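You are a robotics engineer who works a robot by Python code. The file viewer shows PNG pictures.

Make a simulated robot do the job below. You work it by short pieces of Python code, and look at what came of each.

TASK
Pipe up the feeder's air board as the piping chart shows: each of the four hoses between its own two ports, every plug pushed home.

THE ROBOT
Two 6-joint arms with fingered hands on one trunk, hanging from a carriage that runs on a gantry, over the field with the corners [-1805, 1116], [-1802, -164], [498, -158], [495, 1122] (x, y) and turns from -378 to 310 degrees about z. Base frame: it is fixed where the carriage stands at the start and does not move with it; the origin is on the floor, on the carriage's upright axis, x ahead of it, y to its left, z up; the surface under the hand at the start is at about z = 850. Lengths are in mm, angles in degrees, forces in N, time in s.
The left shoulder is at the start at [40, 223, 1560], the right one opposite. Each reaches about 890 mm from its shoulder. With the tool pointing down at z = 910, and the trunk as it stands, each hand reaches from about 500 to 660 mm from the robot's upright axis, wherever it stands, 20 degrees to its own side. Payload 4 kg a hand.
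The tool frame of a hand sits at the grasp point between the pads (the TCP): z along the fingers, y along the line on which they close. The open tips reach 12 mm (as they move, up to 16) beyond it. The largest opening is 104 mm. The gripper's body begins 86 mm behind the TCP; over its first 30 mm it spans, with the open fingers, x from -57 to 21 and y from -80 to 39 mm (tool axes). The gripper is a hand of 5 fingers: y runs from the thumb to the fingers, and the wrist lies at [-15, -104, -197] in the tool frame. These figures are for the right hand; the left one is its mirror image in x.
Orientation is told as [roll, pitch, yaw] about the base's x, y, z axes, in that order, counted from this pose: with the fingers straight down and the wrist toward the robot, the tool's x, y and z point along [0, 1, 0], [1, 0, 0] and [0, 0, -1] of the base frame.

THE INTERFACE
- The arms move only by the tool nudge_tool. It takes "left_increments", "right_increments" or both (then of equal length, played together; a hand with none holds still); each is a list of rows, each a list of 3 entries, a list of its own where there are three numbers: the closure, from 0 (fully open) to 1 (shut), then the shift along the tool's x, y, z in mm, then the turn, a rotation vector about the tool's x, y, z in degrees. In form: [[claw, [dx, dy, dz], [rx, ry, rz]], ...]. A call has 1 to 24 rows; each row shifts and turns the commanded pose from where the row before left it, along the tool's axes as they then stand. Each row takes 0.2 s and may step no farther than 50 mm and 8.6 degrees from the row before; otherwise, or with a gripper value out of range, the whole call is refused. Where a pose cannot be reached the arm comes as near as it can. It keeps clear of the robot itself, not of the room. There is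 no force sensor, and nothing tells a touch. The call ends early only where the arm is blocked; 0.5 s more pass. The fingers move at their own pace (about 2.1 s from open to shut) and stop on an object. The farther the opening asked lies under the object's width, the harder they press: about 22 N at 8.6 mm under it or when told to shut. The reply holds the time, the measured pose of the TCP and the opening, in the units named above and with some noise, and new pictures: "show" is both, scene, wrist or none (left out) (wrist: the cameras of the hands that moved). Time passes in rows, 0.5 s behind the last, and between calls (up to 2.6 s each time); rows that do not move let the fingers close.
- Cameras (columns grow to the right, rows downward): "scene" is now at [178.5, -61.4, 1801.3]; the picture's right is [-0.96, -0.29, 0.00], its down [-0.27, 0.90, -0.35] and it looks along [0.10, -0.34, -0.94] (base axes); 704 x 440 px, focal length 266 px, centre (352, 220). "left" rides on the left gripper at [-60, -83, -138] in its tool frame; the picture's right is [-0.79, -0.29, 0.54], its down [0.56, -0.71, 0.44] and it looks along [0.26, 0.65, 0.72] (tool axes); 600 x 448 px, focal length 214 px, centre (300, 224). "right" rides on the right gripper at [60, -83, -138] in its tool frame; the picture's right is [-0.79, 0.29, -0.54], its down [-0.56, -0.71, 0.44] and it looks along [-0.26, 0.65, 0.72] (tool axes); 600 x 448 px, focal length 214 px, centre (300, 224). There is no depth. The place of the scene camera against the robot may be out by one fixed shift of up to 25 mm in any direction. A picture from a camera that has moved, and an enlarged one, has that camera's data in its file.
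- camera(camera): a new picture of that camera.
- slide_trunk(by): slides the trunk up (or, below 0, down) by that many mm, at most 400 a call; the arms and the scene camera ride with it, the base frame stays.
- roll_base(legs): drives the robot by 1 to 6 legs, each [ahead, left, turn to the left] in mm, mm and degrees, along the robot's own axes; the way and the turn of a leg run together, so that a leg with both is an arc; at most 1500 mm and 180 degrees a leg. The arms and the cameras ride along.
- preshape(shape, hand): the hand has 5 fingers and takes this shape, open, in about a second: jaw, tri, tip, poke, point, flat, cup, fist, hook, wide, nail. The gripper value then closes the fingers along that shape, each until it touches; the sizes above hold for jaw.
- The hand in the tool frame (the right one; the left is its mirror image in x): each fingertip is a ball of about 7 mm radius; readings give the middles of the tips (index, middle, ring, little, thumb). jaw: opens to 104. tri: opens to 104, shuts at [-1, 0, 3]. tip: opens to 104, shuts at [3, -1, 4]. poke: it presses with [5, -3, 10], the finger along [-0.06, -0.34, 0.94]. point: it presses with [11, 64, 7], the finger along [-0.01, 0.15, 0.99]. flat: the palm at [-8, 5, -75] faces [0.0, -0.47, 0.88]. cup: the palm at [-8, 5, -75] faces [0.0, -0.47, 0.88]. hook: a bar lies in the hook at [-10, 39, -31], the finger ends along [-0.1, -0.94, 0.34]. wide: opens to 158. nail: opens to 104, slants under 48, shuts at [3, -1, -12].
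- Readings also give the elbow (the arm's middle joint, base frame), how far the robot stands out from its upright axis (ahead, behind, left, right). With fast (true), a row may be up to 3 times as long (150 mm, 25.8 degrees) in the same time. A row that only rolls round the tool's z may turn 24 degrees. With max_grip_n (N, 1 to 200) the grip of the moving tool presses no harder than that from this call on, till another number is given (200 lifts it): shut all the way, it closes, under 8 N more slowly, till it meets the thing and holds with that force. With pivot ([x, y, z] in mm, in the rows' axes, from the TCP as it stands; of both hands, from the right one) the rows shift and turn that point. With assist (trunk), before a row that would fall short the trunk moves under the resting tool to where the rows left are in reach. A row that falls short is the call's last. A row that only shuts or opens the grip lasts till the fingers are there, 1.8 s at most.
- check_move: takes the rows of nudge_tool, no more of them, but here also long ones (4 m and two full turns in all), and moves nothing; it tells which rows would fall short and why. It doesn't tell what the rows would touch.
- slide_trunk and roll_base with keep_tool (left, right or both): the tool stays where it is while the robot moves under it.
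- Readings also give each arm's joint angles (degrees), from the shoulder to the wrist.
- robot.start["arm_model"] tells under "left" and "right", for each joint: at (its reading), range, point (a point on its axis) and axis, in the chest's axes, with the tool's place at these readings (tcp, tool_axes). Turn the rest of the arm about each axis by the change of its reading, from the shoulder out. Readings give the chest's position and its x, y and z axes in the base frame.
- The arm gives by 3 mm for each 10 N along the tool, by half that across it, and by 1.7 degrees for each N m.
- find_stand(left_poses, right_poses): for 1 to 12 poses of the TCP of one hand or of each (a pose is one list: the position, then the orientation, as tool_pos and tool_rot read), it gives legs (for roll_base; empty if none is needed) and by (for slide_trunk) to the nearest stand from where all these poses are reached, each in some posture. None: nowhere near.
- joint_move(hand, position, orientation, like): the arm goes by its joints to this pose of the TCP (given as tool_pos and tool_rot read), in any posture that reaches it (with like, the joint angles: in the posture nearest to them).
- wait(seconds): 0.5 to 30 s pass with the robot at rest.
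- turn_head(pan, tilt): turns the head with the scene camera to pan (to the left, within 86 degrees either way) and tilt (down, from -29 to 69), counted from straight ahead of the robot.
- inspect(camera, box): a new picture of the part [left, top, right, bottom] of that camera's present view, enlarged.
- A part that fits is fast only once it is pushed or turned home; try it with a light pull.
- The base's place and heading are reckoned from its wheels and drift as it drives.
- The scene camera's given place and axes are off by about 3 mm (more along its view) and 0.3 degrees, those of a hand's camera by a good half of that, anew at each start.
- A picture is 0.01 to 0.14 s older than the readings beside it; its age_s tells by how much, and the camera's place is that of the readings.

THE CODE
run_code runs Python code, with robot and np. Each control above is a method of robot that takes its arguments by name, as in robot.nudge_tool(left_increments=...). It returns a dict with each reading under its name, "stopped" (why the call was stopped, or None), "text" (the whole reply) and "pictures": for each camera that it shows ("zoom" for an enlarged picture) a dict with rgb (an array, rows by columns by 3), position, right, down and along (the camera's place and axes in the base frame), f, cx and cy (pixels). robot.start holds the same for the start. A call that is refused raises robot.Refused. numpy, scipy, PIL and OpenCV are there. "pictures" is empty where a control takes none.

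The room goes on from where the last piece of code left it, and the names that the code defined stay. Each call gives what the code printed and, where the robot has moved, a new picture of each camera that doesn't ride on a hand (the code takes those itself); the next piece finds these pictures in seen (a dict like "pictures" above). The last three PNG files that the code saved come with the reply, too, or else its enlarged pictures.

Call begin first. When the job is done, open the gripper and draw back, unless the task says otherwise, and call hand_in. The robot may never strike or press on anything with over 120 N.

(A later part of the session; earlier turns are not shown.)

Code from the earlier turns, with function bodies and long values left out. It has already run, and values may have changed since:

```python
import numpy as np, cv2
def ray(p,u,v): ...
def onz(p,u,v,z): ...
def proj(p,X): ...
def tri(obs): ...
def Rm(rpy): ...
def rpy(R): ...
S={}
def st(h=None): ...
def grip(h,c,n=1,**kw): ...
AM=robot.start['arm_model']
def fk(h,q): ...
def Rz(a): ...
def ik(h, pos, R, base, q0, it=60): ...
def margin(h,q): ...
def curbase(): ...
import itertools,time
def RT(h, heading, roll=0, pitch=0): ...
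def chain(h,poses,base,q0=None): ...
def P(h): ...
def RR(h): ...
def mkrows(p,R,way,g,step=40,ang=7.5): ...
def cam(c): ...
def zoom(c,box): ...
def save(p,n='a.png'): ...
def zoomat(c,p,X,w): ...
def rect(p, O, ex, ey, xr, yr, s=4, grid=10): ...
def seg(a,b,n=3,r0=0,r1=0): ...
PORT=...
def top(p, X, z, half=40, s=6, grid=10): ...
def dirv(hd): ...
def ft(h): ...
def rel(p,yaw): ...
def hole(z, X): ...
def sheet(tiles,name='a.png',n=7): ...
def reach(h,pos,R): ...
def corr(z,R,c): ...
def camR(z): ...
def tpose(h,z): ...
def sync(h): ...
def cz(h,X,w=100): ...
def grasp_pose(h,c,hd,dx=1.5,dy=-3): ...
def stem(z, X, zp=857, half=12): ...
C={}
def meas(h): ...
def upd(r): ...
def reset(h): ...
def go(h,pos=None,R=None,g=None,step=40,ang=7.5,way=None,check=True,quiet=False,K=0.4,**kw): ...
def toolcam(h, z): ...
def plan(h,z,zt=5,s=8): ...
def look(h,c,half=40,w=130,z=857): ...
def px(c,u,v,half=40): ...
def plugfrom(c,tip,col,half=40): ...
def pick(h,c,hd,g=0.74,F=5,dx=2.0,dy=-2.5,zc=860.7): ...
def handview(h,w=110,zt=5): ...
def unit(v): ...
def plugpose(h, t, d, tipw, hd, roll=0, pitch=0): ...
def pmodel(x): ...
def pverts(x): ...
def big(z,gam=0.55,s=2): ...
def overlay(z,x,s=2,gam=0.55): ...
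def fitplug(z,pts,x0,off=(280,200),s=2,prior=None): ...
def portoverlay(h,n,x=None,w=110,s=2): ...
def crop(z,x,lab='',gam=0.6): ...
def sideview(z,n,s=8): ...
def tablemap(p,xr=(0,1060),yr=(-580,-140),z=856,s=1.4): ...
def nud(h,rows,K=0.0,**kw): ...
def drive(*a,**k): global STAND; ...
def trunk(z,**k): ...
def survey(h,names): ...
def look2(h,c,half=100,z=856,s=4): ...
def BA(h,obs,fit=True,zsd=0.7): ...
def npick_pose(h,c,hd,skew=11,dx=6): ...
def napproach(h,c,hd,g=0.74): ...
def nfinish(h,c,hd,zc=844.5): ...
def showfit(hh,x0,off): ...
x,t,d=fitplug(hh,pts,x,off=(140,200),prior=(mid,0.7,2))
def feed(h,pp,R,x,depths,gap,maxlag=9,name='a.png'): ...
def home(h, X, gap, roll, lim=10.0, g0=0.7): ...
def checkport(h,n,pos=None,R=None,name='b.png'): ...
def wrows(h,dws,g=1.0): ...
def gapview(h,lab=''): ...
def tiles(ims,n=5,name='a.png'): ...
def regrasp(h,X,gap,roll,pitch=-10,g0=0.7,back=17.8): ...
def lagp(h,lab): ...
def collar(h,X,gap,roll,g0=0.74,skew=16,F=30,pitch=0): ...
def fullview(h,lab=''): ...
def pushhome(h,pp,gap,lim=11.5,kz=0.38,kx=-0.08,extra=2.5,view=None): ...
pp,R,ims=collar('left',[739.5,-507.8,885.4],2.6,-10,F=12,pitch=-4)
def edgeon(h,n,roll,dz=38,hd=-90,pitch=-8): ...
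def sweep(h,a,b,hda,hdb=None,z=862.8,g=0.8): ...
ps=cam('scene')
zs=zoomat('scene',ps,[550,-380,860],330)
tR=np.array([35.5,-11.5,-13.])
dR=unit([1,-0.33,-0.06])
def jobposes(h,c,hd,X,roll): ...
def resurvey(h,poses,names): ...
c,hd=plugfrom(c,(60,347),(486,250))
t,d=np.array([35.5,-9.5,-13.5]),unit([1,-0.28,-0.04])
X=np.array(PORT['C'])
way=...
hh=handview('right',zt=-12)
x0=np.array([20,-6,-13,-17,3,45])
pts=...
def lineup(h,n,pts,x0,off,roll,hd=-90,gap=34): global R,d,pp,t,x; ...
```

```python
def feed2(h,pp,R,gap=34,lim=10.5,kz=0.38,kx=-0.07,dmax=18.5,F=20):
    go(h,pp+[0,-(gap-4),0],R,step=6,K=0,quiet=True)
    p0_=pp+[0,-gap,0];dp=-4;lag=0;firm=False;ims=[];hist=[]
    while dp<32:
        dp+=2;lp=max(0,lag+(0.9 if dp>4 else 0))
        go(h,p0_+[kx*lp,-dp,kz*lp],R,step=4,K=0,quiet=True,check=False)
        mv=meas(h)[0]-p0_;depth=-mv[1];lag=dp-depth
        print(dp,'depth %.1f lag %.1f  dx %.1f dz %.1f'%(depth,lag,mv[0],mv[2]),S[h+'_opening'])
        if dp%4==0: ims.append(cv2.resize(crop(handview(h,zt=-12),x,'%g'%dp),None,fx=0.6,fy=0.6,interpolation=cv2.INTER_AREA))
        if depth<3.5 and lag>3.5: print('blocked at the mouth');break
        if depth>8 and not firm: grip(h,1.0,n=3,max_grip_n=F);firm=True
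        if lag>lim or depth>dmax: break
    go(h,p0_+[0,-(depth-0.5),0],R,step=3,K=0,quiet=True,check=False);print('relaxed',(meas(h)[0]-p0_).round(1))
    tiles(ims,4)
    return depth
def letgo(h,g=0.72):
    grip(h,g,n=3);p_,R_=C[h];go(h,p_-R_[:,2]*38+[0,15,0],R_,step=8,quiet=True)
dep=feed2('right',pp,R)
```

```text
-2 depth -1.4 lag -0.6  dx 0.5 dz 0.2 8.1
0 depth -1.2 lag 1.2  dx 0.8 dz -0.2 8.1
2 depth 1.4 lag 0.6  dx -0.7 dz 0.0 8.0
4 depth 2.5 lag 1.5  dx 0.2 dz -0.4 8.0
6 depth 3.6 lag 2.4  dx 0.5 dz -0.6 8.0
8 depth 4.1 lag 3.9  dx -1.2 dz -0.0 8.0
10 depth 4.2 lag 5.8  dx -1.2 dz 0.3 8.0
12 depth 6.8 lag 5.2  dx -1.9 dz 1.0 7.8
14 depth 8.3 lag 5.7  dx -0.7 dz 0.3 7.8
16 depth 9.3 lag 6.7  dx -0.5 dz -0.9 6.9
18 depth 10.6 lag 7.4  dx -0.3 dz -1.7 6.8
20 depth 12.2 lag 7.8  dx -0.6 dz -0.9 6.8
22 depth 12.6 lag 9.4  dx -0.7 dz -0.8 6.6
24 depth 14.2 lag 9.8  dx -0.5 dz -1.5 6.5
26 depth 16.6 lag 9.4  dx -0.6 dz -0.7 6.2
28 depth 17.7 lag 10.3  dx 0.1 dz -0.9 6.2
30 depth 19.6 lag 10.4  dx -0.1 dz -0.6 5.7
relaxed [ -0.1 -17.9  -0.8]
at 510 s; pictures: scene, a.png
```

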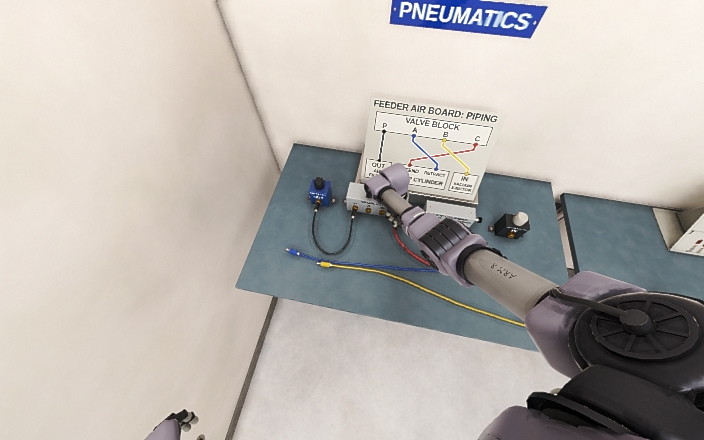

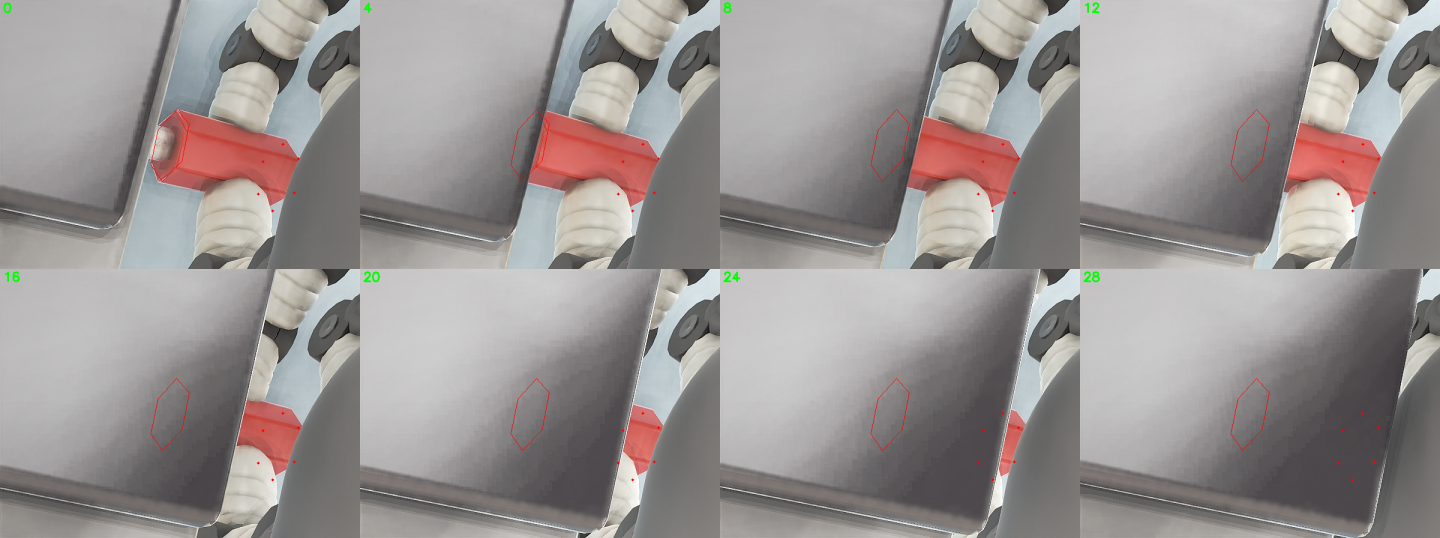

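```python
letgo('right')
im=edgeon('right','C',20);save(im)
checkport('right','C')
```

```text
camera [ 617.6 -507.7 1090.8]
at 515 s; pictures: scene, a.png, b.png
```

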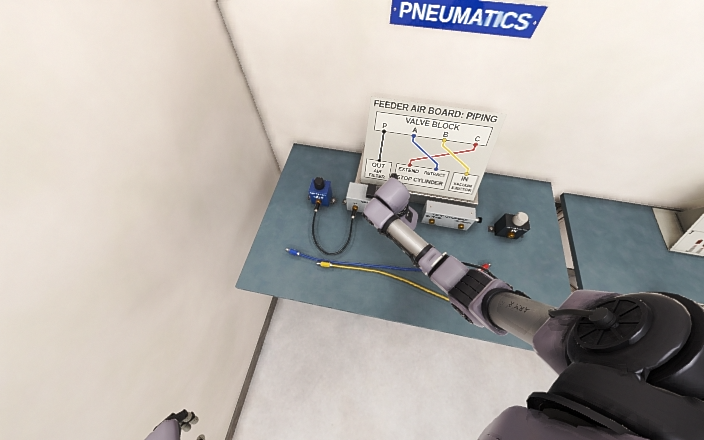

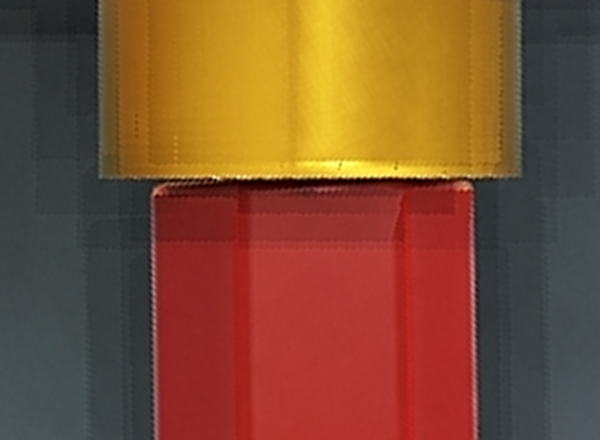

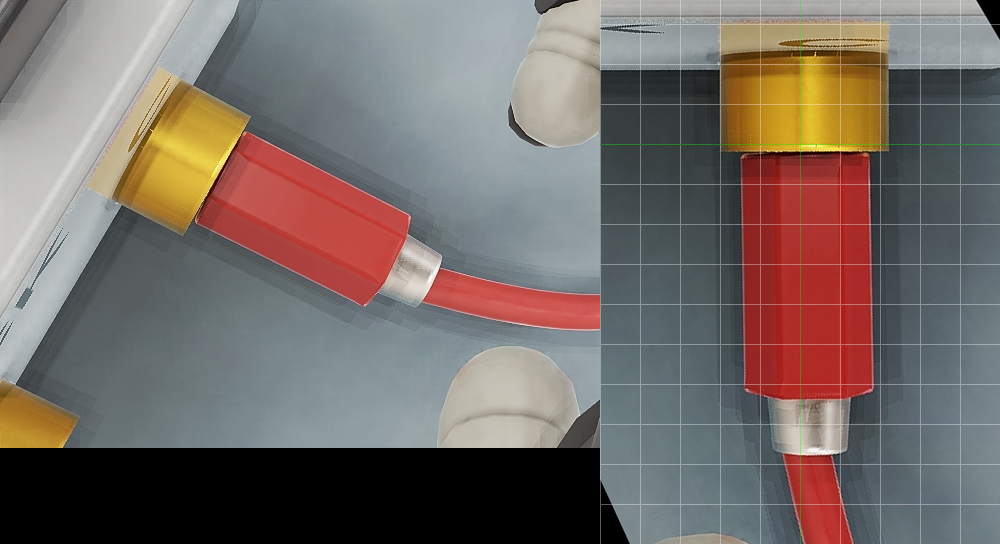

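```python
go('right',way=[([620,-400,990],RT('right',-40,10)),([760,-330,1040],RT('right',10,0))],step=30)
for nm,c,hd,X,roll in [('blue',[920,-311],-8,PORT['A'],20),('yel',[795,-270],3,PORT['B'],10)]:
    jp=jobposes('right',c,hd,X,roll)
    for part,sl,q0 in (('pick',jp[:1],[10,0,0,70,-30,-55,70]),('insert',jp[2:],[15,17,0,60,15,-97,151])):
        res=[]
        for base in itertools.product([492],[60,110,150],[-45,-33,-20,-8],[1400,1450,1500,1550]):
            o=chain('right',sl,base,q0)
            if o: res.append((round(min(min(x_[1],x_[0][3]-15) for x_ in o)),base[1:],o[0][0].round(),o[-1][0][3].round()))
        res.sort(key=lambda x_:-x_[0]);print(nm,part)
        for r_ in res[:6]: print('  ',r_)
ps=cam('scene');zs=zoomat('scene',ps,[550,-380,860],330);save(tablemap(zs),'b.png')
```

```text
Traceback (most recent call last):
  File "code100", line 2, in <module>
    go('right',way=[([620,-400,990],RT('right',-40,10)),([760,-330,1040],RT('right',10,0))],step=30)
    ~~^^^^^^^^^^^^^^^^^^^^^^^^^^^^^^^^^^^^^^^^^^^^^^^^^^^^^^^^^^^^^^^^^^^^^^^^^^^^^^^^^^^^^^^^^^^^^^
  File "code38", line 38, in go
    r=nud(h,rows[i:i+24],K=K if i+24>=len(rows) else 0,**kw)
  File "code64", line 9, in nud
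    reset(h);raise Exception(r['text'])
             ^^^^^^^^^^^^^^^^^^^^^^^^^^
Exception: time: 517.8
left_tool_pos: [937.5, 168.8, 1058.7]
left_tool_rot: [0.2, -0.2, -33.3]
left_opening: 21.4
left_shape: tri
left_fingertips: [[-6.6, 17.6, 4.0], [10.6, 18.0, 3.8], [25.1, -6.4, -55.5], [42.2, -9.6, -62.2], [0.1, -18.7, 3.3]]
left_joint angles: [-18.0, -3.6, 0.0, 131.4, -2.2, -76.2, -2.5]
left_elbow: [570.7, 337.2, 1160.4]
right_tool_pos: [728.7, -344.9, 1029.0]
right_tool_rot: [0.6, 2.3, -91.2]
right_opening: 30.5
right_shape: nail
right_fingertips: [[8.3, 20.9, -12.1], [-9.9, -4.0, -47.1], [-25.4, -7.4, -56.0], [-42.5, -9.9, -61.8], [0.3, -22.8, -13.0]]
right_joint angles: [5.5, -11.4, 0.0, 96.9, -40.1, -81.9, 55.5]
right_elbow: [491.1, -34.6, 1164.5]
right hand out of reach, approached as far as the arm can: row 14 (row 14: the arm would meet the robot's body; short by 13.0 mm and 4.0 degrees)
right joints allow a turn about the tool's z of: [0.0, -160.0]
trunk travel left (down, up): [-671.0, 129.0]
robot x, y, heading: [489.7, 148.3, -33.2]
stands out: [520.0, 102.0, 323.0, 340.0]
chest position: [490.8, 150.0, 1497.5]
chest axes: [[0.8357, -0.5492, 0.0], [0.5492, 0.8357, -0.0001], [0.0, 0.0001, 1.0]]
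head pan, tilt: [-45.0, 62.0]
at 518 s; pictures: scene
```

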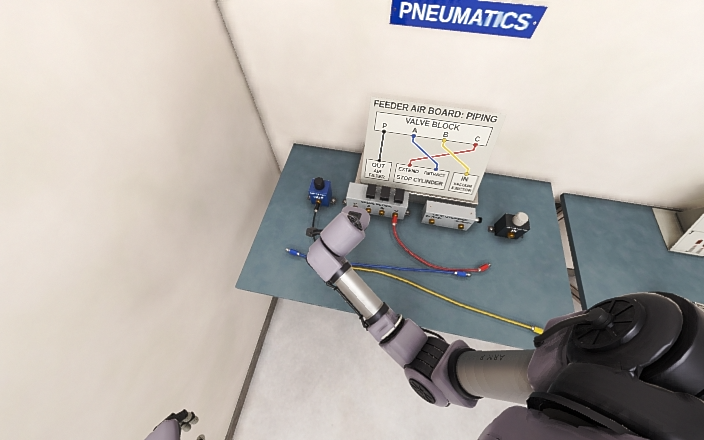

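```python
import copy
AM=copy.deepcopy(AM)
for h_ in('left','right'): AM[h_]['range'][1][0]=-11.5
for nm,c,hd,X,roll in [('blue',[920,-311],-8,PORT['A'],20),('yel',[795,-270],3,PORT['B'],10)]:
    jp=jobposes('right',c,hd,X,roll)
    for part,sl,q0 in (('pick',jp[:1],[10,0,0,70,-30,-55,70]),('insert',jp[2:],[15,17,0,60,15,-97,151])):
        res=[]
        for base in itertools.product([492],[60,110,150],[-45,-33,-20,-8],[1400,1450,1500,1550]):
            o=chain('right',sl,base,q0)
            if o: res.append((round(min(min(x_[1],x_[0][3]-15) for x_ in o)),base[1:],o[0][0].round(),o[-1][0][3].round()))
        res.sort(key=lambda x_:-x_[0]);print(nm,part)
        for r_ in res[:6]: print('  ',r_)
ps=cam('scene');zs=zoomat('scene',ps,[550,-380,860],330);save(tablemap(zs),'b.png')
```

```text
blue pick
   (14, (150, -8, 1400), array([ 19.,   2.,   0.,  61., -34., -89., 104.]), np.float64(61.0))
   (13, (150, -8, 1450), array([ 22.,   2.,   0.,  48., -35., -80., 110.]), np.float64(48.0))
   (11, (150, -8, 1500), array([ 29.,   2.,   0.,  26., -38., -67., 119.]), np.float64(26.0))
   (10, (110, -8, 1500), array([ 26.,  -2.,   0.,  31., -40., -71., 120.]), np.float64(31.0))
   (9, (110, -8, 1400), array([ 18.,  -2.,   0.,  63., -38., -90., 105.]), np.float64(63.0))
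   (9, (110, -8, 1450), array([ 20.,  -2.,   0.,  51., -39., -82., 111.]), np.float64(51.0))
blue insert
   (12, (60, -33, 1500), array([  20.,    3.,    0.,   60.,    6., -100.,  160.]), np.float64(42.0))
   (9, (110, -33, 1450), array([  24.,    8.,    0.,   62.,    9., -106.,  158.]), np.float64(41.0))
   (6, (110, -45, 1400), array([  34.,   -4.,    0.,   54.,   -4., -109.,  152.]), np.float64(28.0))
   (6, (110, -20, 1500), array([ 11.,  21.,   0.,  66.,  26., -99., 166.]), np.float64(47.0))
   (6, (150, -20, 1450), array([  13.,   27.,    0.,   70.,   31., -105.,  166.]), np.float64(49.0))
   (5, (60, -33, 1450), array([  17.,    4.,    0.,   72.,    6., -110.,  161.]), np.float64(59.0))
yel pick
   (12, (150, -8, 1550), array([  1.,   0.,   0.,  55., -42., -63., 112.]), np.float64(55.0))
   (11, (150, -8, 1400), array([ -7.,  -0.,   0.,  93., -37., -87.,  92.]), np.float64(93.0))
   (11, (150, -8, 1450), array([ -6.,  -0.,   0.,  83., -38., -80.,  98.]), np.float64(83.0))
   (11, (150, -8, 1500), array([ -3.,  -0.,   0.,  70., -39., -72., 104.]), np.float64(70.0))
   (8, (110, -8, 1550), array([ -0.,  -4.,   0.,  56., -46., -65., 114.]), np.float64(56.0))
   (7, (110, -8, 1500), array([ -4.,  -5.,   0.,  71., -44., -73., 106.]), np.float64(71.0))
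yel insert
   (9, (60, -33, 1500), array([  18.,    4.,    0.,   59.,    1., -106.,  161.]), np.float64(42.0))
   (5, (60, -45, 1450), array([  26.,   -7.,    0.,   55.,  -12., -110.,  154.]), np.float64(35.0))
   (5, (110, -20, 1500), array([   9.,   21.,    0.,   66.,   22., -105.,  167.]), np.float64(46.0))
   (4, (60, -20, 1550), array([  8.,  15.,   0.,  61.,  16., -98., 168.]), np.float64(43.0))
   (4, (150, -20, 1450), array([  11.,   27.,    0.,   70.,   27., -111.,  167.]), np.float64(49.0))
   (3, (110, -33, 1450), array([  22.,    9.,    0.,   62.,    4., -112.,  158.]), np.float64(41.0))
at 518 s; pictures: b.png
```

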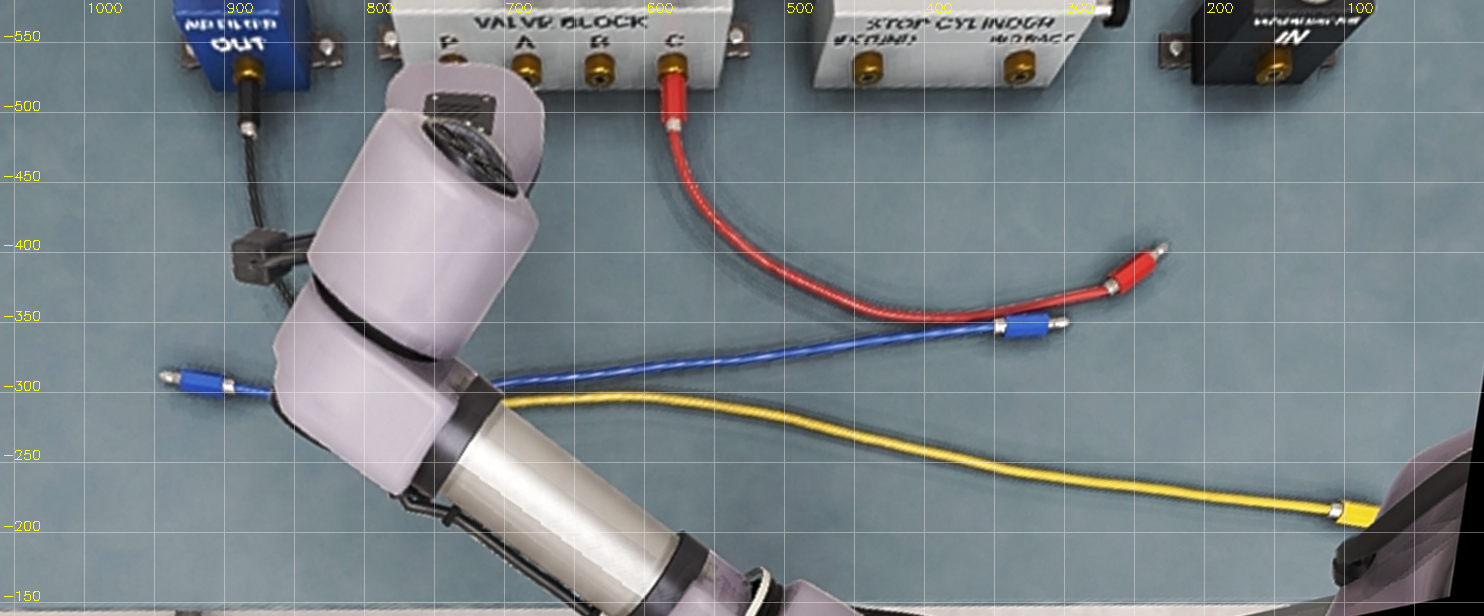

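```python
def search(h,jp,xs,ys,hs,zs,q0,n=6):
    res=[]
    for base in itertools.product(xs,ys,hs,zs):
        o=chain(h,jp,base,q0)
        if o: res.append((round(min(min(x_[1],x_[0][3]-15) for x_ in o)),base,o[0][0].round(),o[-2][0].round(),o[-1][0][3].round()))
    res.sort(key=lambda x_:-x_[0])
    for r_ in res[:n]: print('  ',r_)
def jobposes(h,c,hd,X,roll):
    p,R=npick_pose(h,c,hd);t_,d_=(tR,dR) if h=='right' else (tR*[-1,1,1],dR*[-1,1,1])
    mid=(np.array([c[0],c[1],887.])+np.array(X)+[0,60,0])/2
    return [(p+[0,0,845],R),plugpose(h,t_,d_,mid,(hd-90)/2,roll/2),plugpose(h,t_,d_,np.array(X)+[0,36,0],-90,roll),plugpose(h,t_,d_,np.array(X)+[0,-30,0],-90,roll)]
search('left',jobposes('left',[250,-388],-145,PORT['EXT'],-12),[-60,0,60,120],[60,110,160],[-135,-122,-110],[1400,1450,1500],[10,12,0,76,-14,-59,45])
```

```text
(28, (60, 110, -135, 1500), array([-25.,  16.,   0.,  84., -24., -66., 109.]), array([-25.,  48.,   0.,  69.,  44., -75., 138.]), np.float64(44.0))
   (27, (-60, 60, -122, 1450), array([-34.,  24.,   0.,  97., -20., -63., 101.]), array([-26.,  55.,   0.,  73.,  45., -76., 128.]), np.float64(50.0))
   (26, (-60, 110, -122, 1400), array([-31.,  32.,   0., 103., -10., -72.,  99.]), array([-20.,  60.,   0.,  71.,  49., -82., 125.]), np.float64(41.0))
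   (26, (0, 60, -122, 1450), array([-28.,  14.,   0.,  97., -26., -68.,  95.]), array([-24.,  52.,   0.,  81.,  40., -84., 134.]), np.float64(62.0))
   (25, (60, 110, -135, 1450), array([-29.,  19.,   0.,  97., -20., -74., 107.]), array([-39.,  61.,   0.,  83.,  56., -73., 147.]), np.float64(63.0))
   (24, (0, 60, -122, 1500), array([-24.,  12.,   0.,  85., -30., -60.,  99.]), array([-14.,  42.,   0.,  67.,  31., -80., 127.]), np.float64(43.0))
at 518 s; pictures: none, as the robot has not moved
```

```python
def park(h):
    if h=='right': go('right',*rel([449,-259,-380],19.5),quiet=True)
    else: go('left',*rel([400,260,-400],0),quiet=True)
park('right')
drive(440,320,-33);drive(440,320,-122);drive(0,80,-122)
trunk(1470)
upd(robot.turn_head(pan=45,tilt=60))
go('left',[250,-350,1010],RT('left',-160),quiet=True)
poses=[([330,-400,950],RT('left',-160)),([400,-410,940],RT('left',-150,-10)),([470,-400,940],RT('left',-135,-10)),([440,-385,940],RT('left',-110,-10)),([500,-410,930],RT('left',-160,0)),([360,-385,950],RT('left',-110,-15))]
out=resurvey('left',poses,['EXT','RET'])
```

```text
left [889.5, 341.9, 1055.8] [0.2, -0.2, -33.3] open 21.4 J [-18.0, -3.6, 0.0, 131.5, -2.2, -76.2, -2.5] elb [524.5, 509.0, 1161.4]
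right [676.4, -140.9, 1116.8] [-0.2, -0.1, -13.8] open 30.7 J [1.6, 7.3, 0.0, 126.4, 17.4, -91.4, -11.3] elb [363.7, 54.7, 1156.0]
base [446.5, 320.0, -33.2] chest [443.5, 322.0, 1498.1] t 522.1
left [469.9, -122.4, 1058.6] [0.3, -0.1, -121.7] open 21.4 J [-18.0, -3.6, 0.0, 131.4, -2.3, -76.3, -2.6] elb [630.2, 248.5, 1160.9]
right [-17.0, 76.9, 1118.5] [-0.1, 0.0, -102.2] open 30.7 J [1.6, 7.3, 0.0, 126.4, 17.5, -91.3, -11.2] elb [169.5, 392.6, 1158.3]
base [438.1, 322.7, -121.4] chest [438.7, 321.1, 1497.7] t 526.4
left [27.3, -362.0, 1057.9] [0.0, -0.1, -121.6] open 21.4 J [-18.0, -3.6, 0.0, 131.4, -2.3, -76.2, -2.5] elb [187.0, 7.4, 1160.6]
right [-460.5, -162.1, 1117.7] [-0.2, 0.0, -102.1] open 31.0 J [1.6, 7.3, 0.0, 126.3, 17.5, -91.5, -11.3] elb [-272.8, 154.1, 1156.7]
base [-5.0, 81.6, -121.3] chest [-4.7, 82.1, 1497.9] t 529.2
chest [-3.5, 82.7, 1469.6]
skip offline IK fails at [ 435.232 -404.977  939.885] [  0.037   9.987 -52.432] q=[-66.     83.58    0.     97.455   3.84  -33.034 145.287] e=34.6
skip offline IK fails at [ 413.643 -401.636  939.847] [  0.048   9.98  -46.577] q=[-66.     77.14    0.    102.946  11.849 -42.674 135.584] e=7.3
skip offline IK fails at [ 433.643 -409.969  936.514] [ -0.148   6.655 -63.265] q=[-66.     79.8     0.     94.563  -9.991 -30.211 143.893] e=75.8
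EXT 2 tri [ 463.  -511.5  881.2] at z=887.1 [ 458.8 -508.7  887.1] sd [0.3 0.5 0. ] median [ 458.8 -508.7  887.1]
RET 3 tri [ 354.5 -510.2  885.6] at z=887.1 [ 354.  -509.3  887.1] sd [0.5 0.5 0. ] median [ 353.9 -509.5  887.1]
at 538 s; pictures: scene, a.png
```

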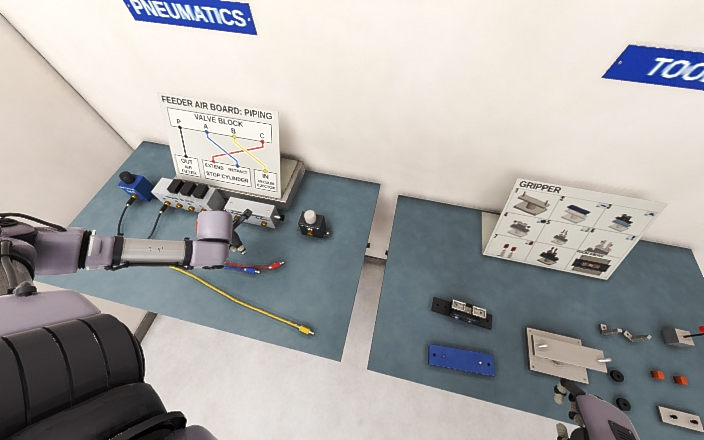

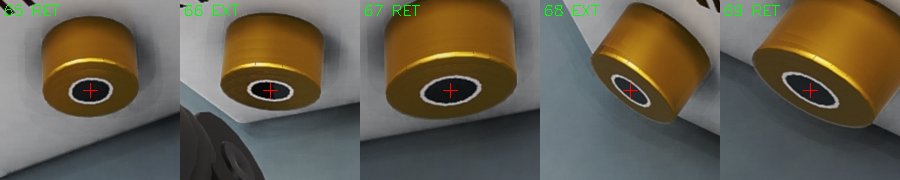

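```python
def search(h,jp,xs,ys,hs,zs,q0,n=6):
    res=[]
    for base in itertools.product(xs,ys,hs,zs):
        o=chain(h,jp,base,q0)
        if o: res.append((round(min(min(x_[1],x_[0][3]-15,x_[0][0]+40,65-x_[0][1]) for x_ in o)),base,o[0][0].round(),o[-2][0].round(),o[-1][0][3].round()))
    res.sort(key=lambda x_:-x_[0])
    for r_ in res[:n]: print('  ',r_)
search('left',jobposes('left',[250,-388],-145,PORT['EXT'],-12),[0,60,120,180],[80,130,180],[-135,-122,-110],[1400,1450,1500],[10,12,0,76,-14,-59,45],8)
go('left',[290,-410,920],RT('left',-150),quiet=True)
c=[255,-385];save(look('left',c,half=50,w=160))
```

```text
(20, (60, 130, -122, 1450), array([-12.,  10.,   0.,  88., -28., -71.,  89.]), array([ -1.,  41.,   0.,  68.,  26., -93., 125.]), np.float64(38.0))
   (19, (120, 130, -135, 1500), array([-16.,  11.,   0.,  80., -28., -69., 105.]), array([-17.,  44.,   0.,  69.,  37., -83., 139.]), np.float64(43.0))
   (18, (60, 80, -122, 1450), array([-20.,   7.,   0.,  94., -32., -71.,  91.]), array([-15.,  44.,   0.,  82.,  32., -93., 134.]), np.float64(62.0))
   (17, (0, 80, -110, 1450), array([-13.,   6.,   0.,  89., -32., -64.,  79.]), array([  7.,  33.,   0.,  65.,  13., -93., 114.]), np.float64(35.0))
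   (17, (60, 80, -122, 1500), array([-17.,   6.,   0.,  81., -35., -63.,  96.]), array([ -8.,  37.,   0.,  69.,  24., -87., 128.]), np.float64(44.0))
   (17, (180, 130, -135, 1500), array([-10.,   5.,   0.,  76., -34., -71., 104.]), array([-12.,  39.,   0.,  73.,  31., -90., 141.]), np.float64(49.0))
   (16, (120, 180, -135, 1450), array([-13.,  17.,   0.,  86., -21., -76., 100.]), array([-12.,  49.,   0.,  69.,  42., -88., 136.]), np.float64(35.0))
   (15, (180, 180, -135, 1450), array([ -6.,  10.,   0.,  82., -27., -78.,  98.]), array([ -7.,  44.,   0.,  72.,  35., -95., 139.]), np.float64(43.0))
at 539 s; pictures: scene, a.png
```

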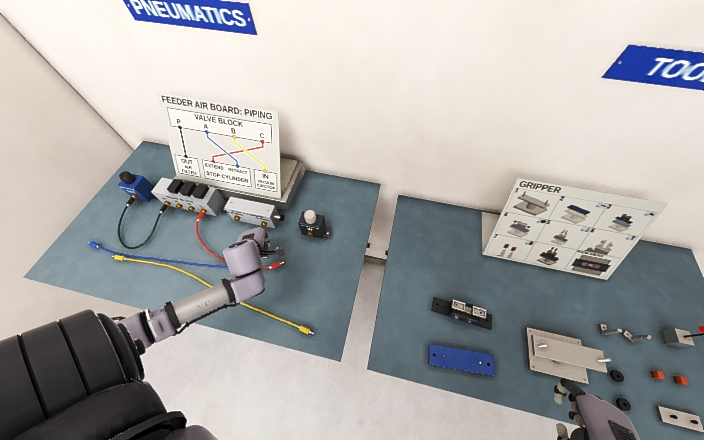

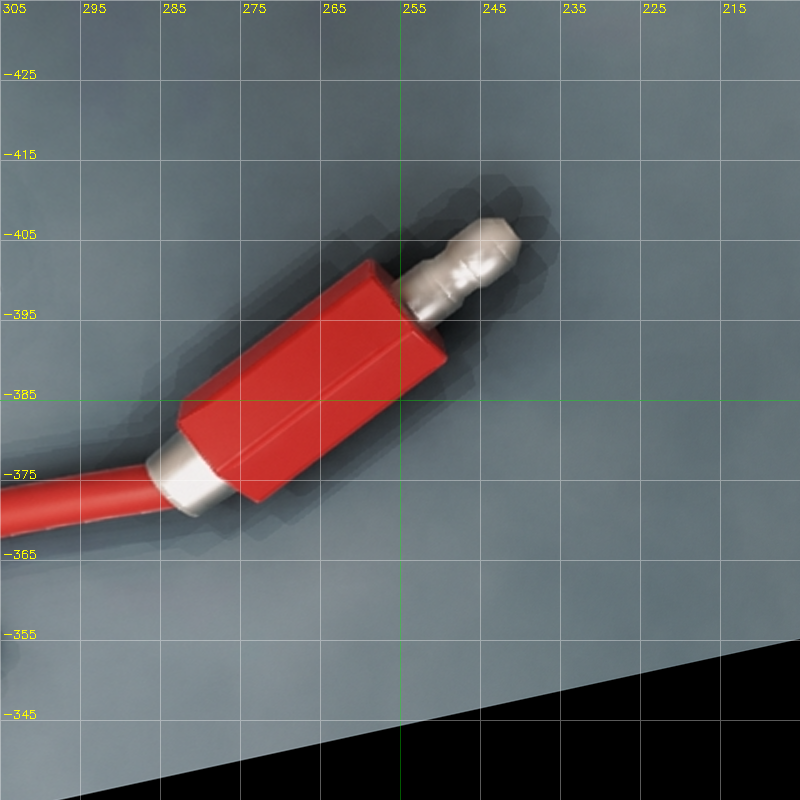

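```python
c,hd=plugfrom(c,(513,227),(170,490),half=50);print(c,hd)
go('left',[290,-420,990],quiet=True)
drive(60,130,-122);trunk(1455)
poses=[([400,-410,940],RT('left',-150,-10)),([470,-410,930],RT('left',-135,-10)),([440,-385,940],RT('left',-110,-10)),([480,-430,930],RT('left',-160,0)),([420,-390,930],RT('left',-120,5,-15)),([360,-400,950],RT('left',-130,-10))]
out=resurvey('left',poses,['EXT','RET'])
```

```text
length 54.0
[ 265.872 -387.458] -142.520313750381
left [355.3, -371.3, 988.8] [0.1, 0.0, -59.7] open 21.4 J [-40.5, 47.4, 0.0, 118.3, -2.9, -71.0, 96.6] elb [515.8, -41.6, 1269.5]
right [-393.6, -114.1, 1089.0] [-0.2, 0.0, -102.1] open 30.4 J [1.6, 7.3, 0.0, 126.3, 17.4, -91.4, -11.3] elb [-208.2, 201.6, 1130.4]
base [61.7, 132.0, -121.5] chest [62.0, 130.6, 1469.5] t 541.6
chest [62.1, 130.2, 1458.1]
EXT 6 tri [ 456.4 -507.8  889.6] at z=887.1 [ 457.9 -509.3  887.1] sd [0.9 0.5 0. ] median [ 458.  -509.3  887.1]
RET 4 tri [ 353.2 -508.7  888.9] at z=887.1 [ 353.4 -509.8  887.1] sd [0.4 0.5 0. ] median [ 353.2 -509.9  887.1]
at 550 s; pictures: scene, a.png
```

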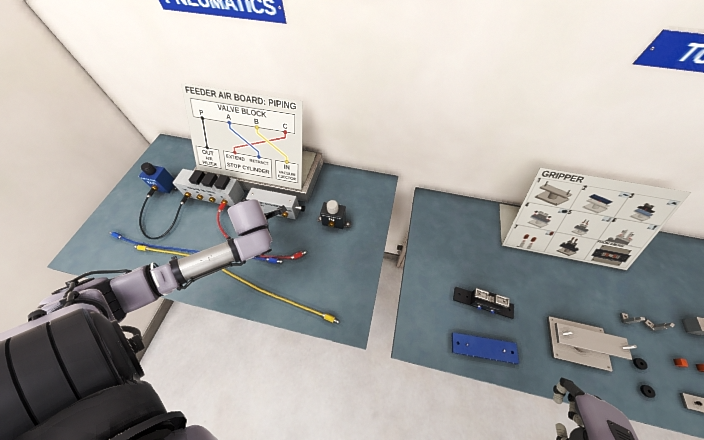

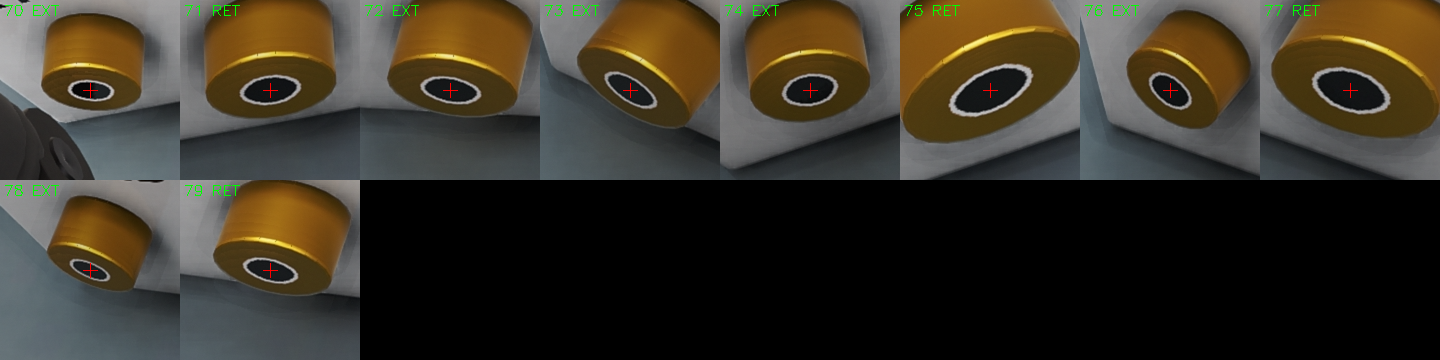

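```python
PORT.update(EXT=[457.8,-509.2,887.4],RET=[353.3,-509.6,887.4])
go('left',[290,-400,925],RT('left',-135),quiet=True)
im=napproach('left',c,hd);save(im)
```

```text
left at [ 270.2 -382.9  874.4] [  0.3  -0.2 -41.4] err [-0.8  1.1 -0.6] [ 0.1 -0.3  0.1] open 27.9 J [-13.4, 11.5, 0.0, 92.3, -26.6, -75.7, 89.2]
at 555 s; pictures: scene, a.png
```

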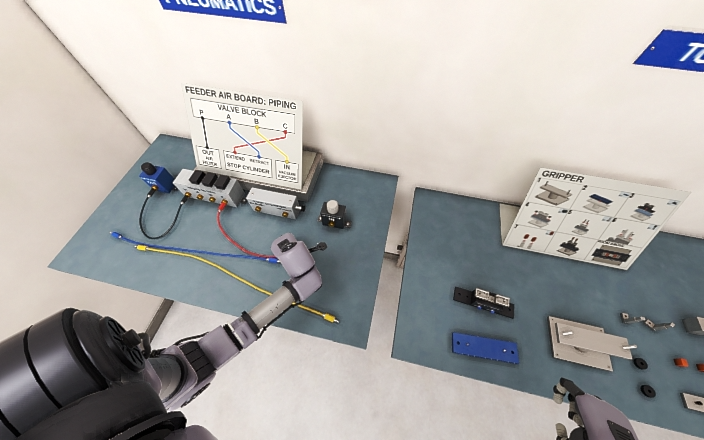

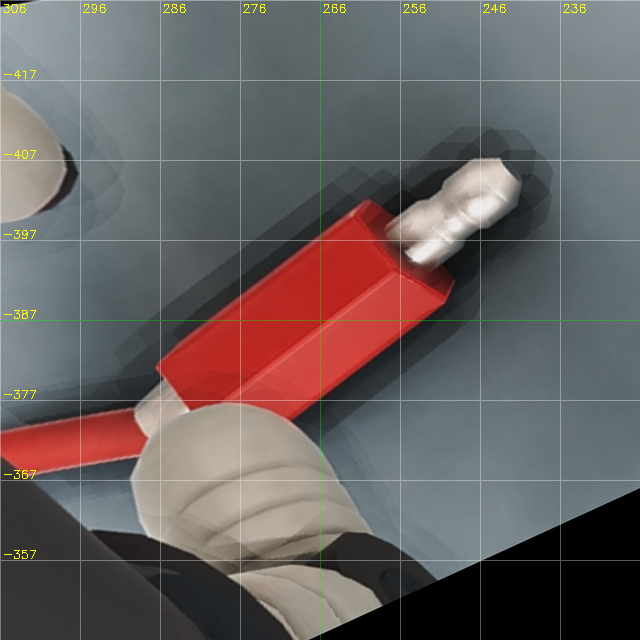

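```python
c=c+[0.8,0.3]
nfinish('left',c,hd)
import shutil;shutil.copy('a.png','b.png')
assert S['left_opening']>5
t,d=np.array([-35.5,-10.5,-15]),unit([-1,-0.28,-0.06])
X=np.array(PORT['EXT'])
way=[plugpose('left',t,d,tp,hd_,ro) for tp,hd_,ro in [([255,-420,888],-140,0),([350,-455,892],-118,-5),([420,-470,890],-100,-9),(X+[0,36,0],-90,-12)]]
go('left',way=way,step=15,ang=5);print(ft('left'))
hh=handview('left',zt=-12)
x0=np.array([-20,-7.5,-14.5,196,5,77])
save(showfit(hh,x0,(140,200)))
```

```text
left at [ 272.3 -383.9  845.1] [ -0.1   0.1 -41.5] err [ 0.5 -0.3  0.6] [-0.   0.1  0.1] open 28.3 J [-12.4, 11.1, 0.0, 85.8, -27.5, -70.3, 91.7]
12.3 [[-6.3, 9.8, -12.5], [9.4, -4.2, -54.8], [-1.2, -15.7, -13.9]]
11.7 [[-6.3, 9.8, -12.5], [9.6, -2.8, -57.1], [0.0, -15.8, -12.4]]
9.1 [[-6.8, 9.0, -11.4], [9.4, -3.2, -57.8], [1.6, -15.2, -12.4]]
8.3 [[-6.8, 8.4, -12.3], [9.6, -1.8, -58.0], [1.6, -15.2, -12.4]]
left at [ 455.  -436.4  874.7] [ 6.9 11.3 15.8] err [-0.6 -1.  -0. ] [ 0.2  0.3 -0.2] open 8.1 J [-0.2, 39.0, 0.0, 66.2, 22.9, -90.5, 122.0]
[[-7.4, 8.1, -12.1], [9.6, -1.8, -58.0], [0.4, -15.2, -13.3]]
at 565 s; pictures: scene, b.png, a.png
```

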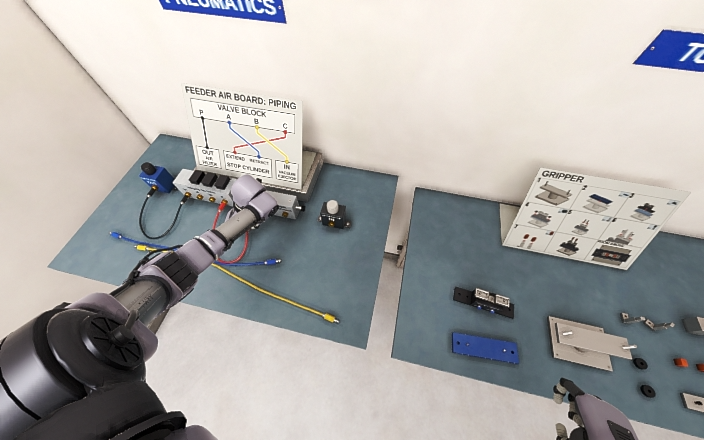

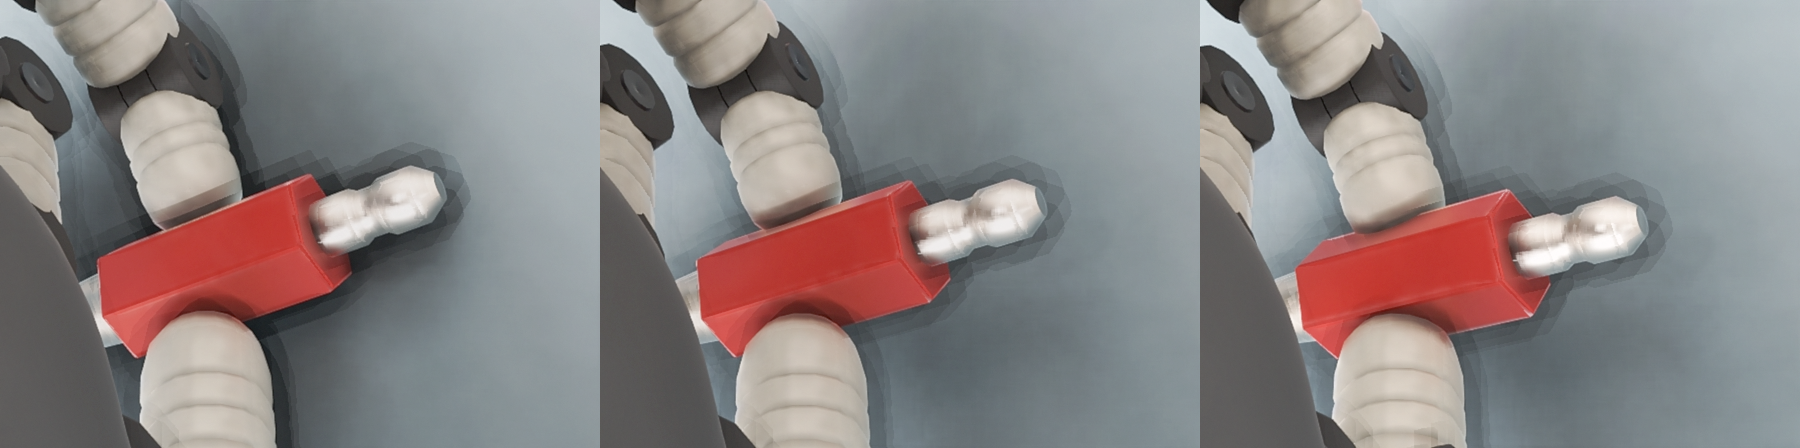

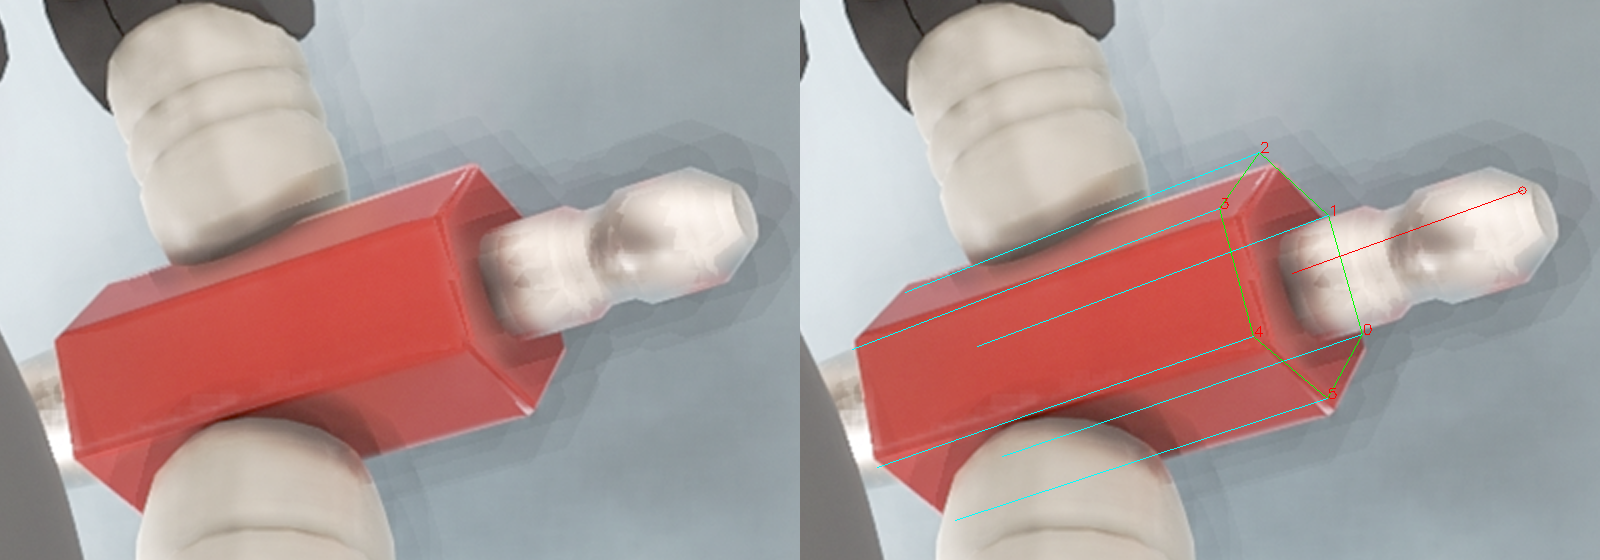

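```python
pts=dict(F2=(475,164),F3=(438,216),F4=(467,345),F5=(532,415),F0=(566,348),T=(742,214),B2=(109,285),B3=(55,341),B4=(75,459))
lineup('left','EXT',pts,x0,(140,200),-12)
```

```text
fit [-20.06  -8.12 -13.47 197.49   2.17  75.88] sd [0.21 0.36 0.59 0.27 0.48 0.6 ] rms 0.65 tip [-35.59 -13.01 -14.09] dir [-0.953 -0.3   -0.038]
end of push [ 21.  35.   0.  38.  13. -83. 114.] 0.1
left at [ 456.6 -436.5  873.8] [ 5.8 11.  18. ] err [-0.2  0.3 -0.8] [ 0.  -0.1  0.1] open 8.1 J [-0.2, 39.0, 0.0, 66.1, 22.9, -90.5, 124.5]
camera [ 426.931 -524.088 1016.667]
at 567 s; pictures: scene, a.png
```

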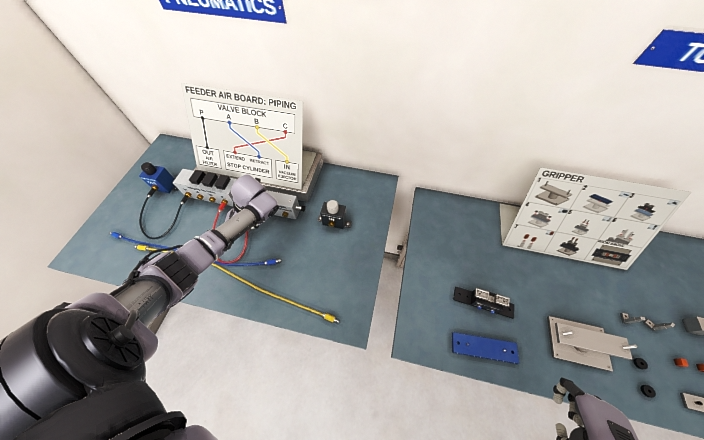

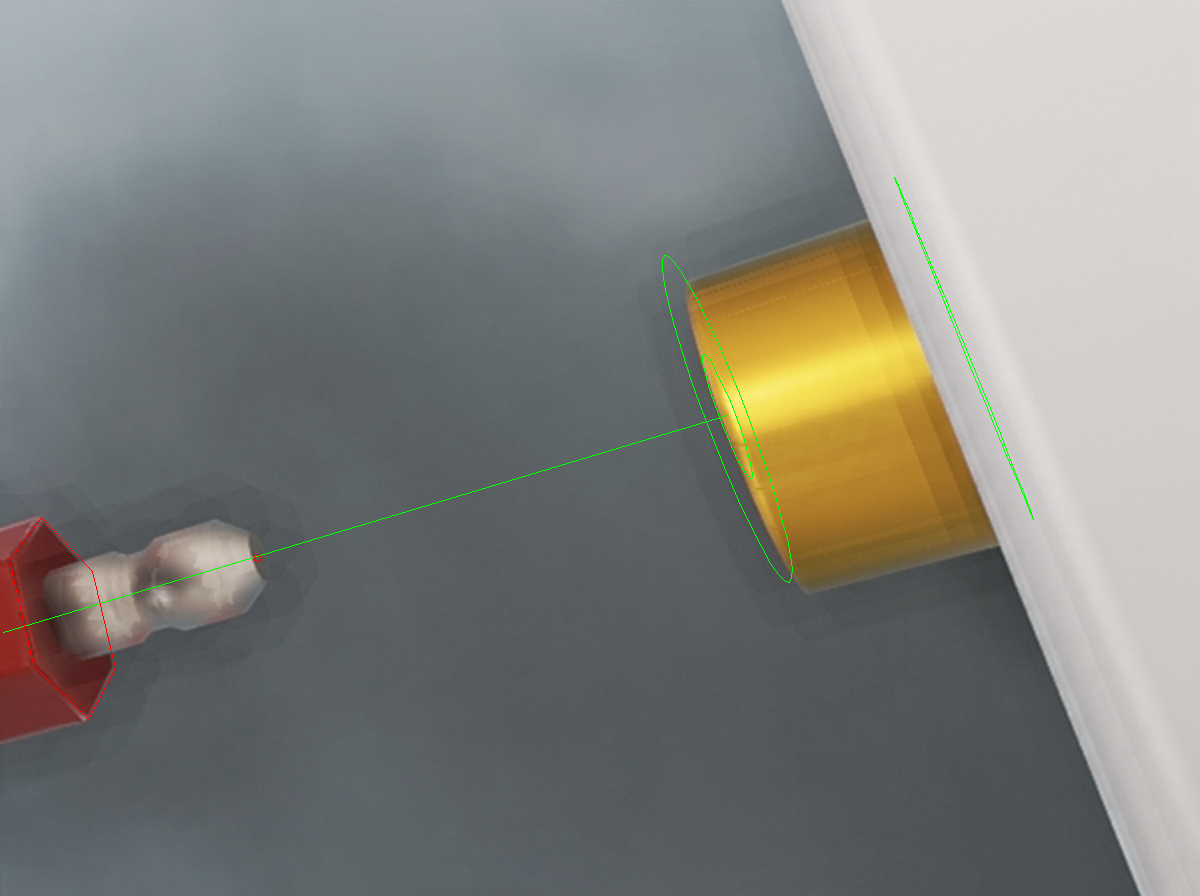

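```python
pp=pp+[-1.4,-0.5,0]
go('left',pp+[0,-1,0],R,step=4,K=0,quiet=True)
im,z=portoverlay('left','EXT',x,w=135);save(im[150:750],'b.png')
dep=feed2('left',pp,R)
```

```text
-2 depth -2.5 lag 0.5  dx 0.3 dz 0.8 7.1
0 depth -0.5 lag 0.5  dx 2.0 dz -0.2 7.1
2 depth 2.0 lag -0.0  dx -0.5 dz -0.4 7.0
4 depth 3.5 lag 0.5  dx 0.4 dz -1.4 7.0
6 depth 3.7 lag 2.3  dx 0.5 dz 0.9 7.1
8 depth 5.7 lag 2.3  dx 1.2 dz -0.3 7.1
10 depth 7.4 lag 2.6  dx 2.1 dz 0.1 7.0
12 depth 9.5 lag 2.5  dx 0.9 dz 0.1 7.0
14 depth 9.6 lag 4.4  dx 1.0 dz -0.1 6.6
16 depth 10.1 lag 5.9  dx 0.2 dz -0.2 6.6
18 depth 11.9 lag 6.1  dx 1.0 dz -0.5 6.5
20 depth 12.6 lag 7.4  dx 1.7 dz -0.7 6.5
22 depth 12.8 lag 9.2  dx 0.4 dz -0.6 6.4
24 depth 13.6 lag 10.4  dx 0.8 dz -0.8 6.0
26 depth 16.9 lag 9.1  dx -0.3 dz 0.2 5.9
28 depth 17.7 lag 10.3  dx 0.2 dz -1.0 5.9
30 depth 20.2 lag 9.8  dx 0.2 dz -0.3 5.3
relaxed [ -0.1 -19.1  -0.3]
at 579 s; pictures: scene, b.png, a.png
```

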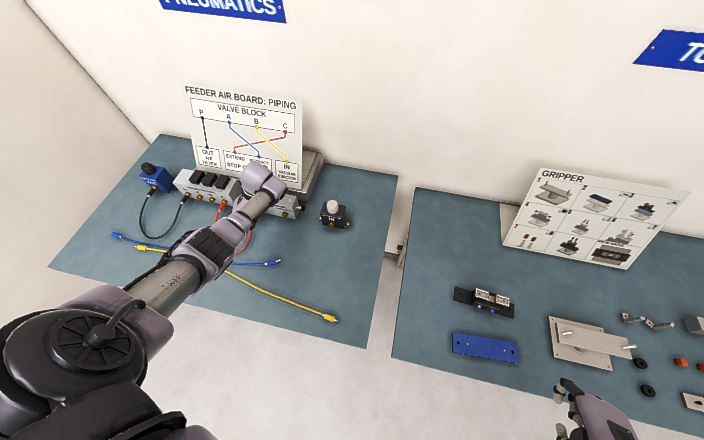

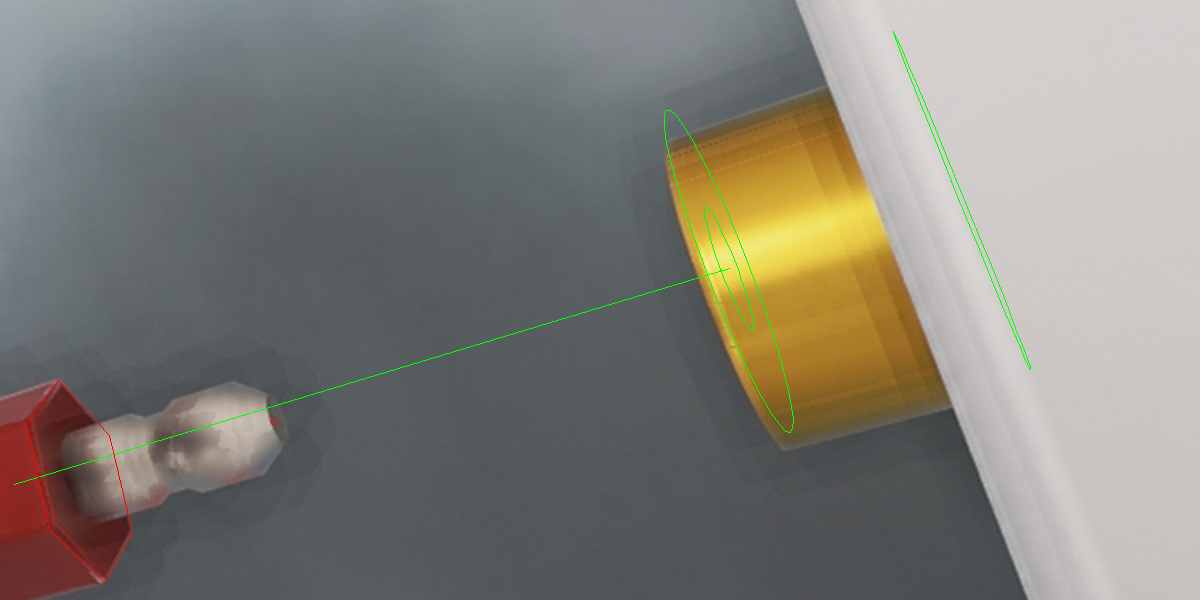

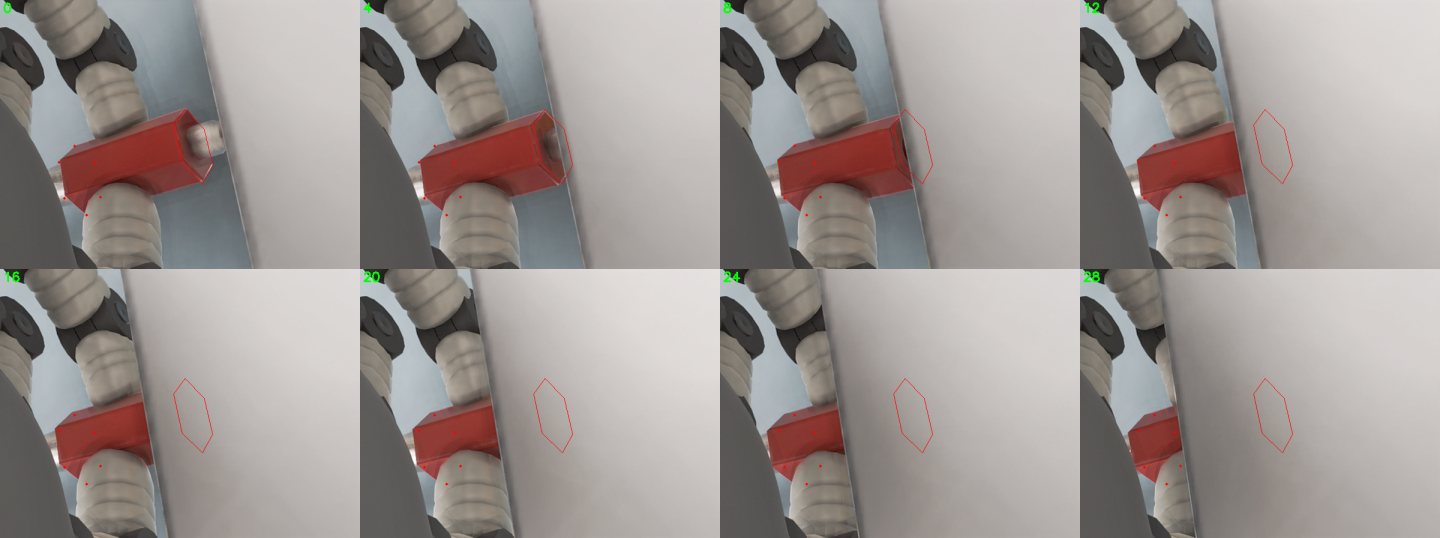

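```python
letgo('left')
im=edgeon('left','EXT',-12);save(im)
checkport('left','EXT')
```

```text
camera [ 408.4 -508.6 1082.2]
at 584 s; pictures: scene, a.png, b.png
```

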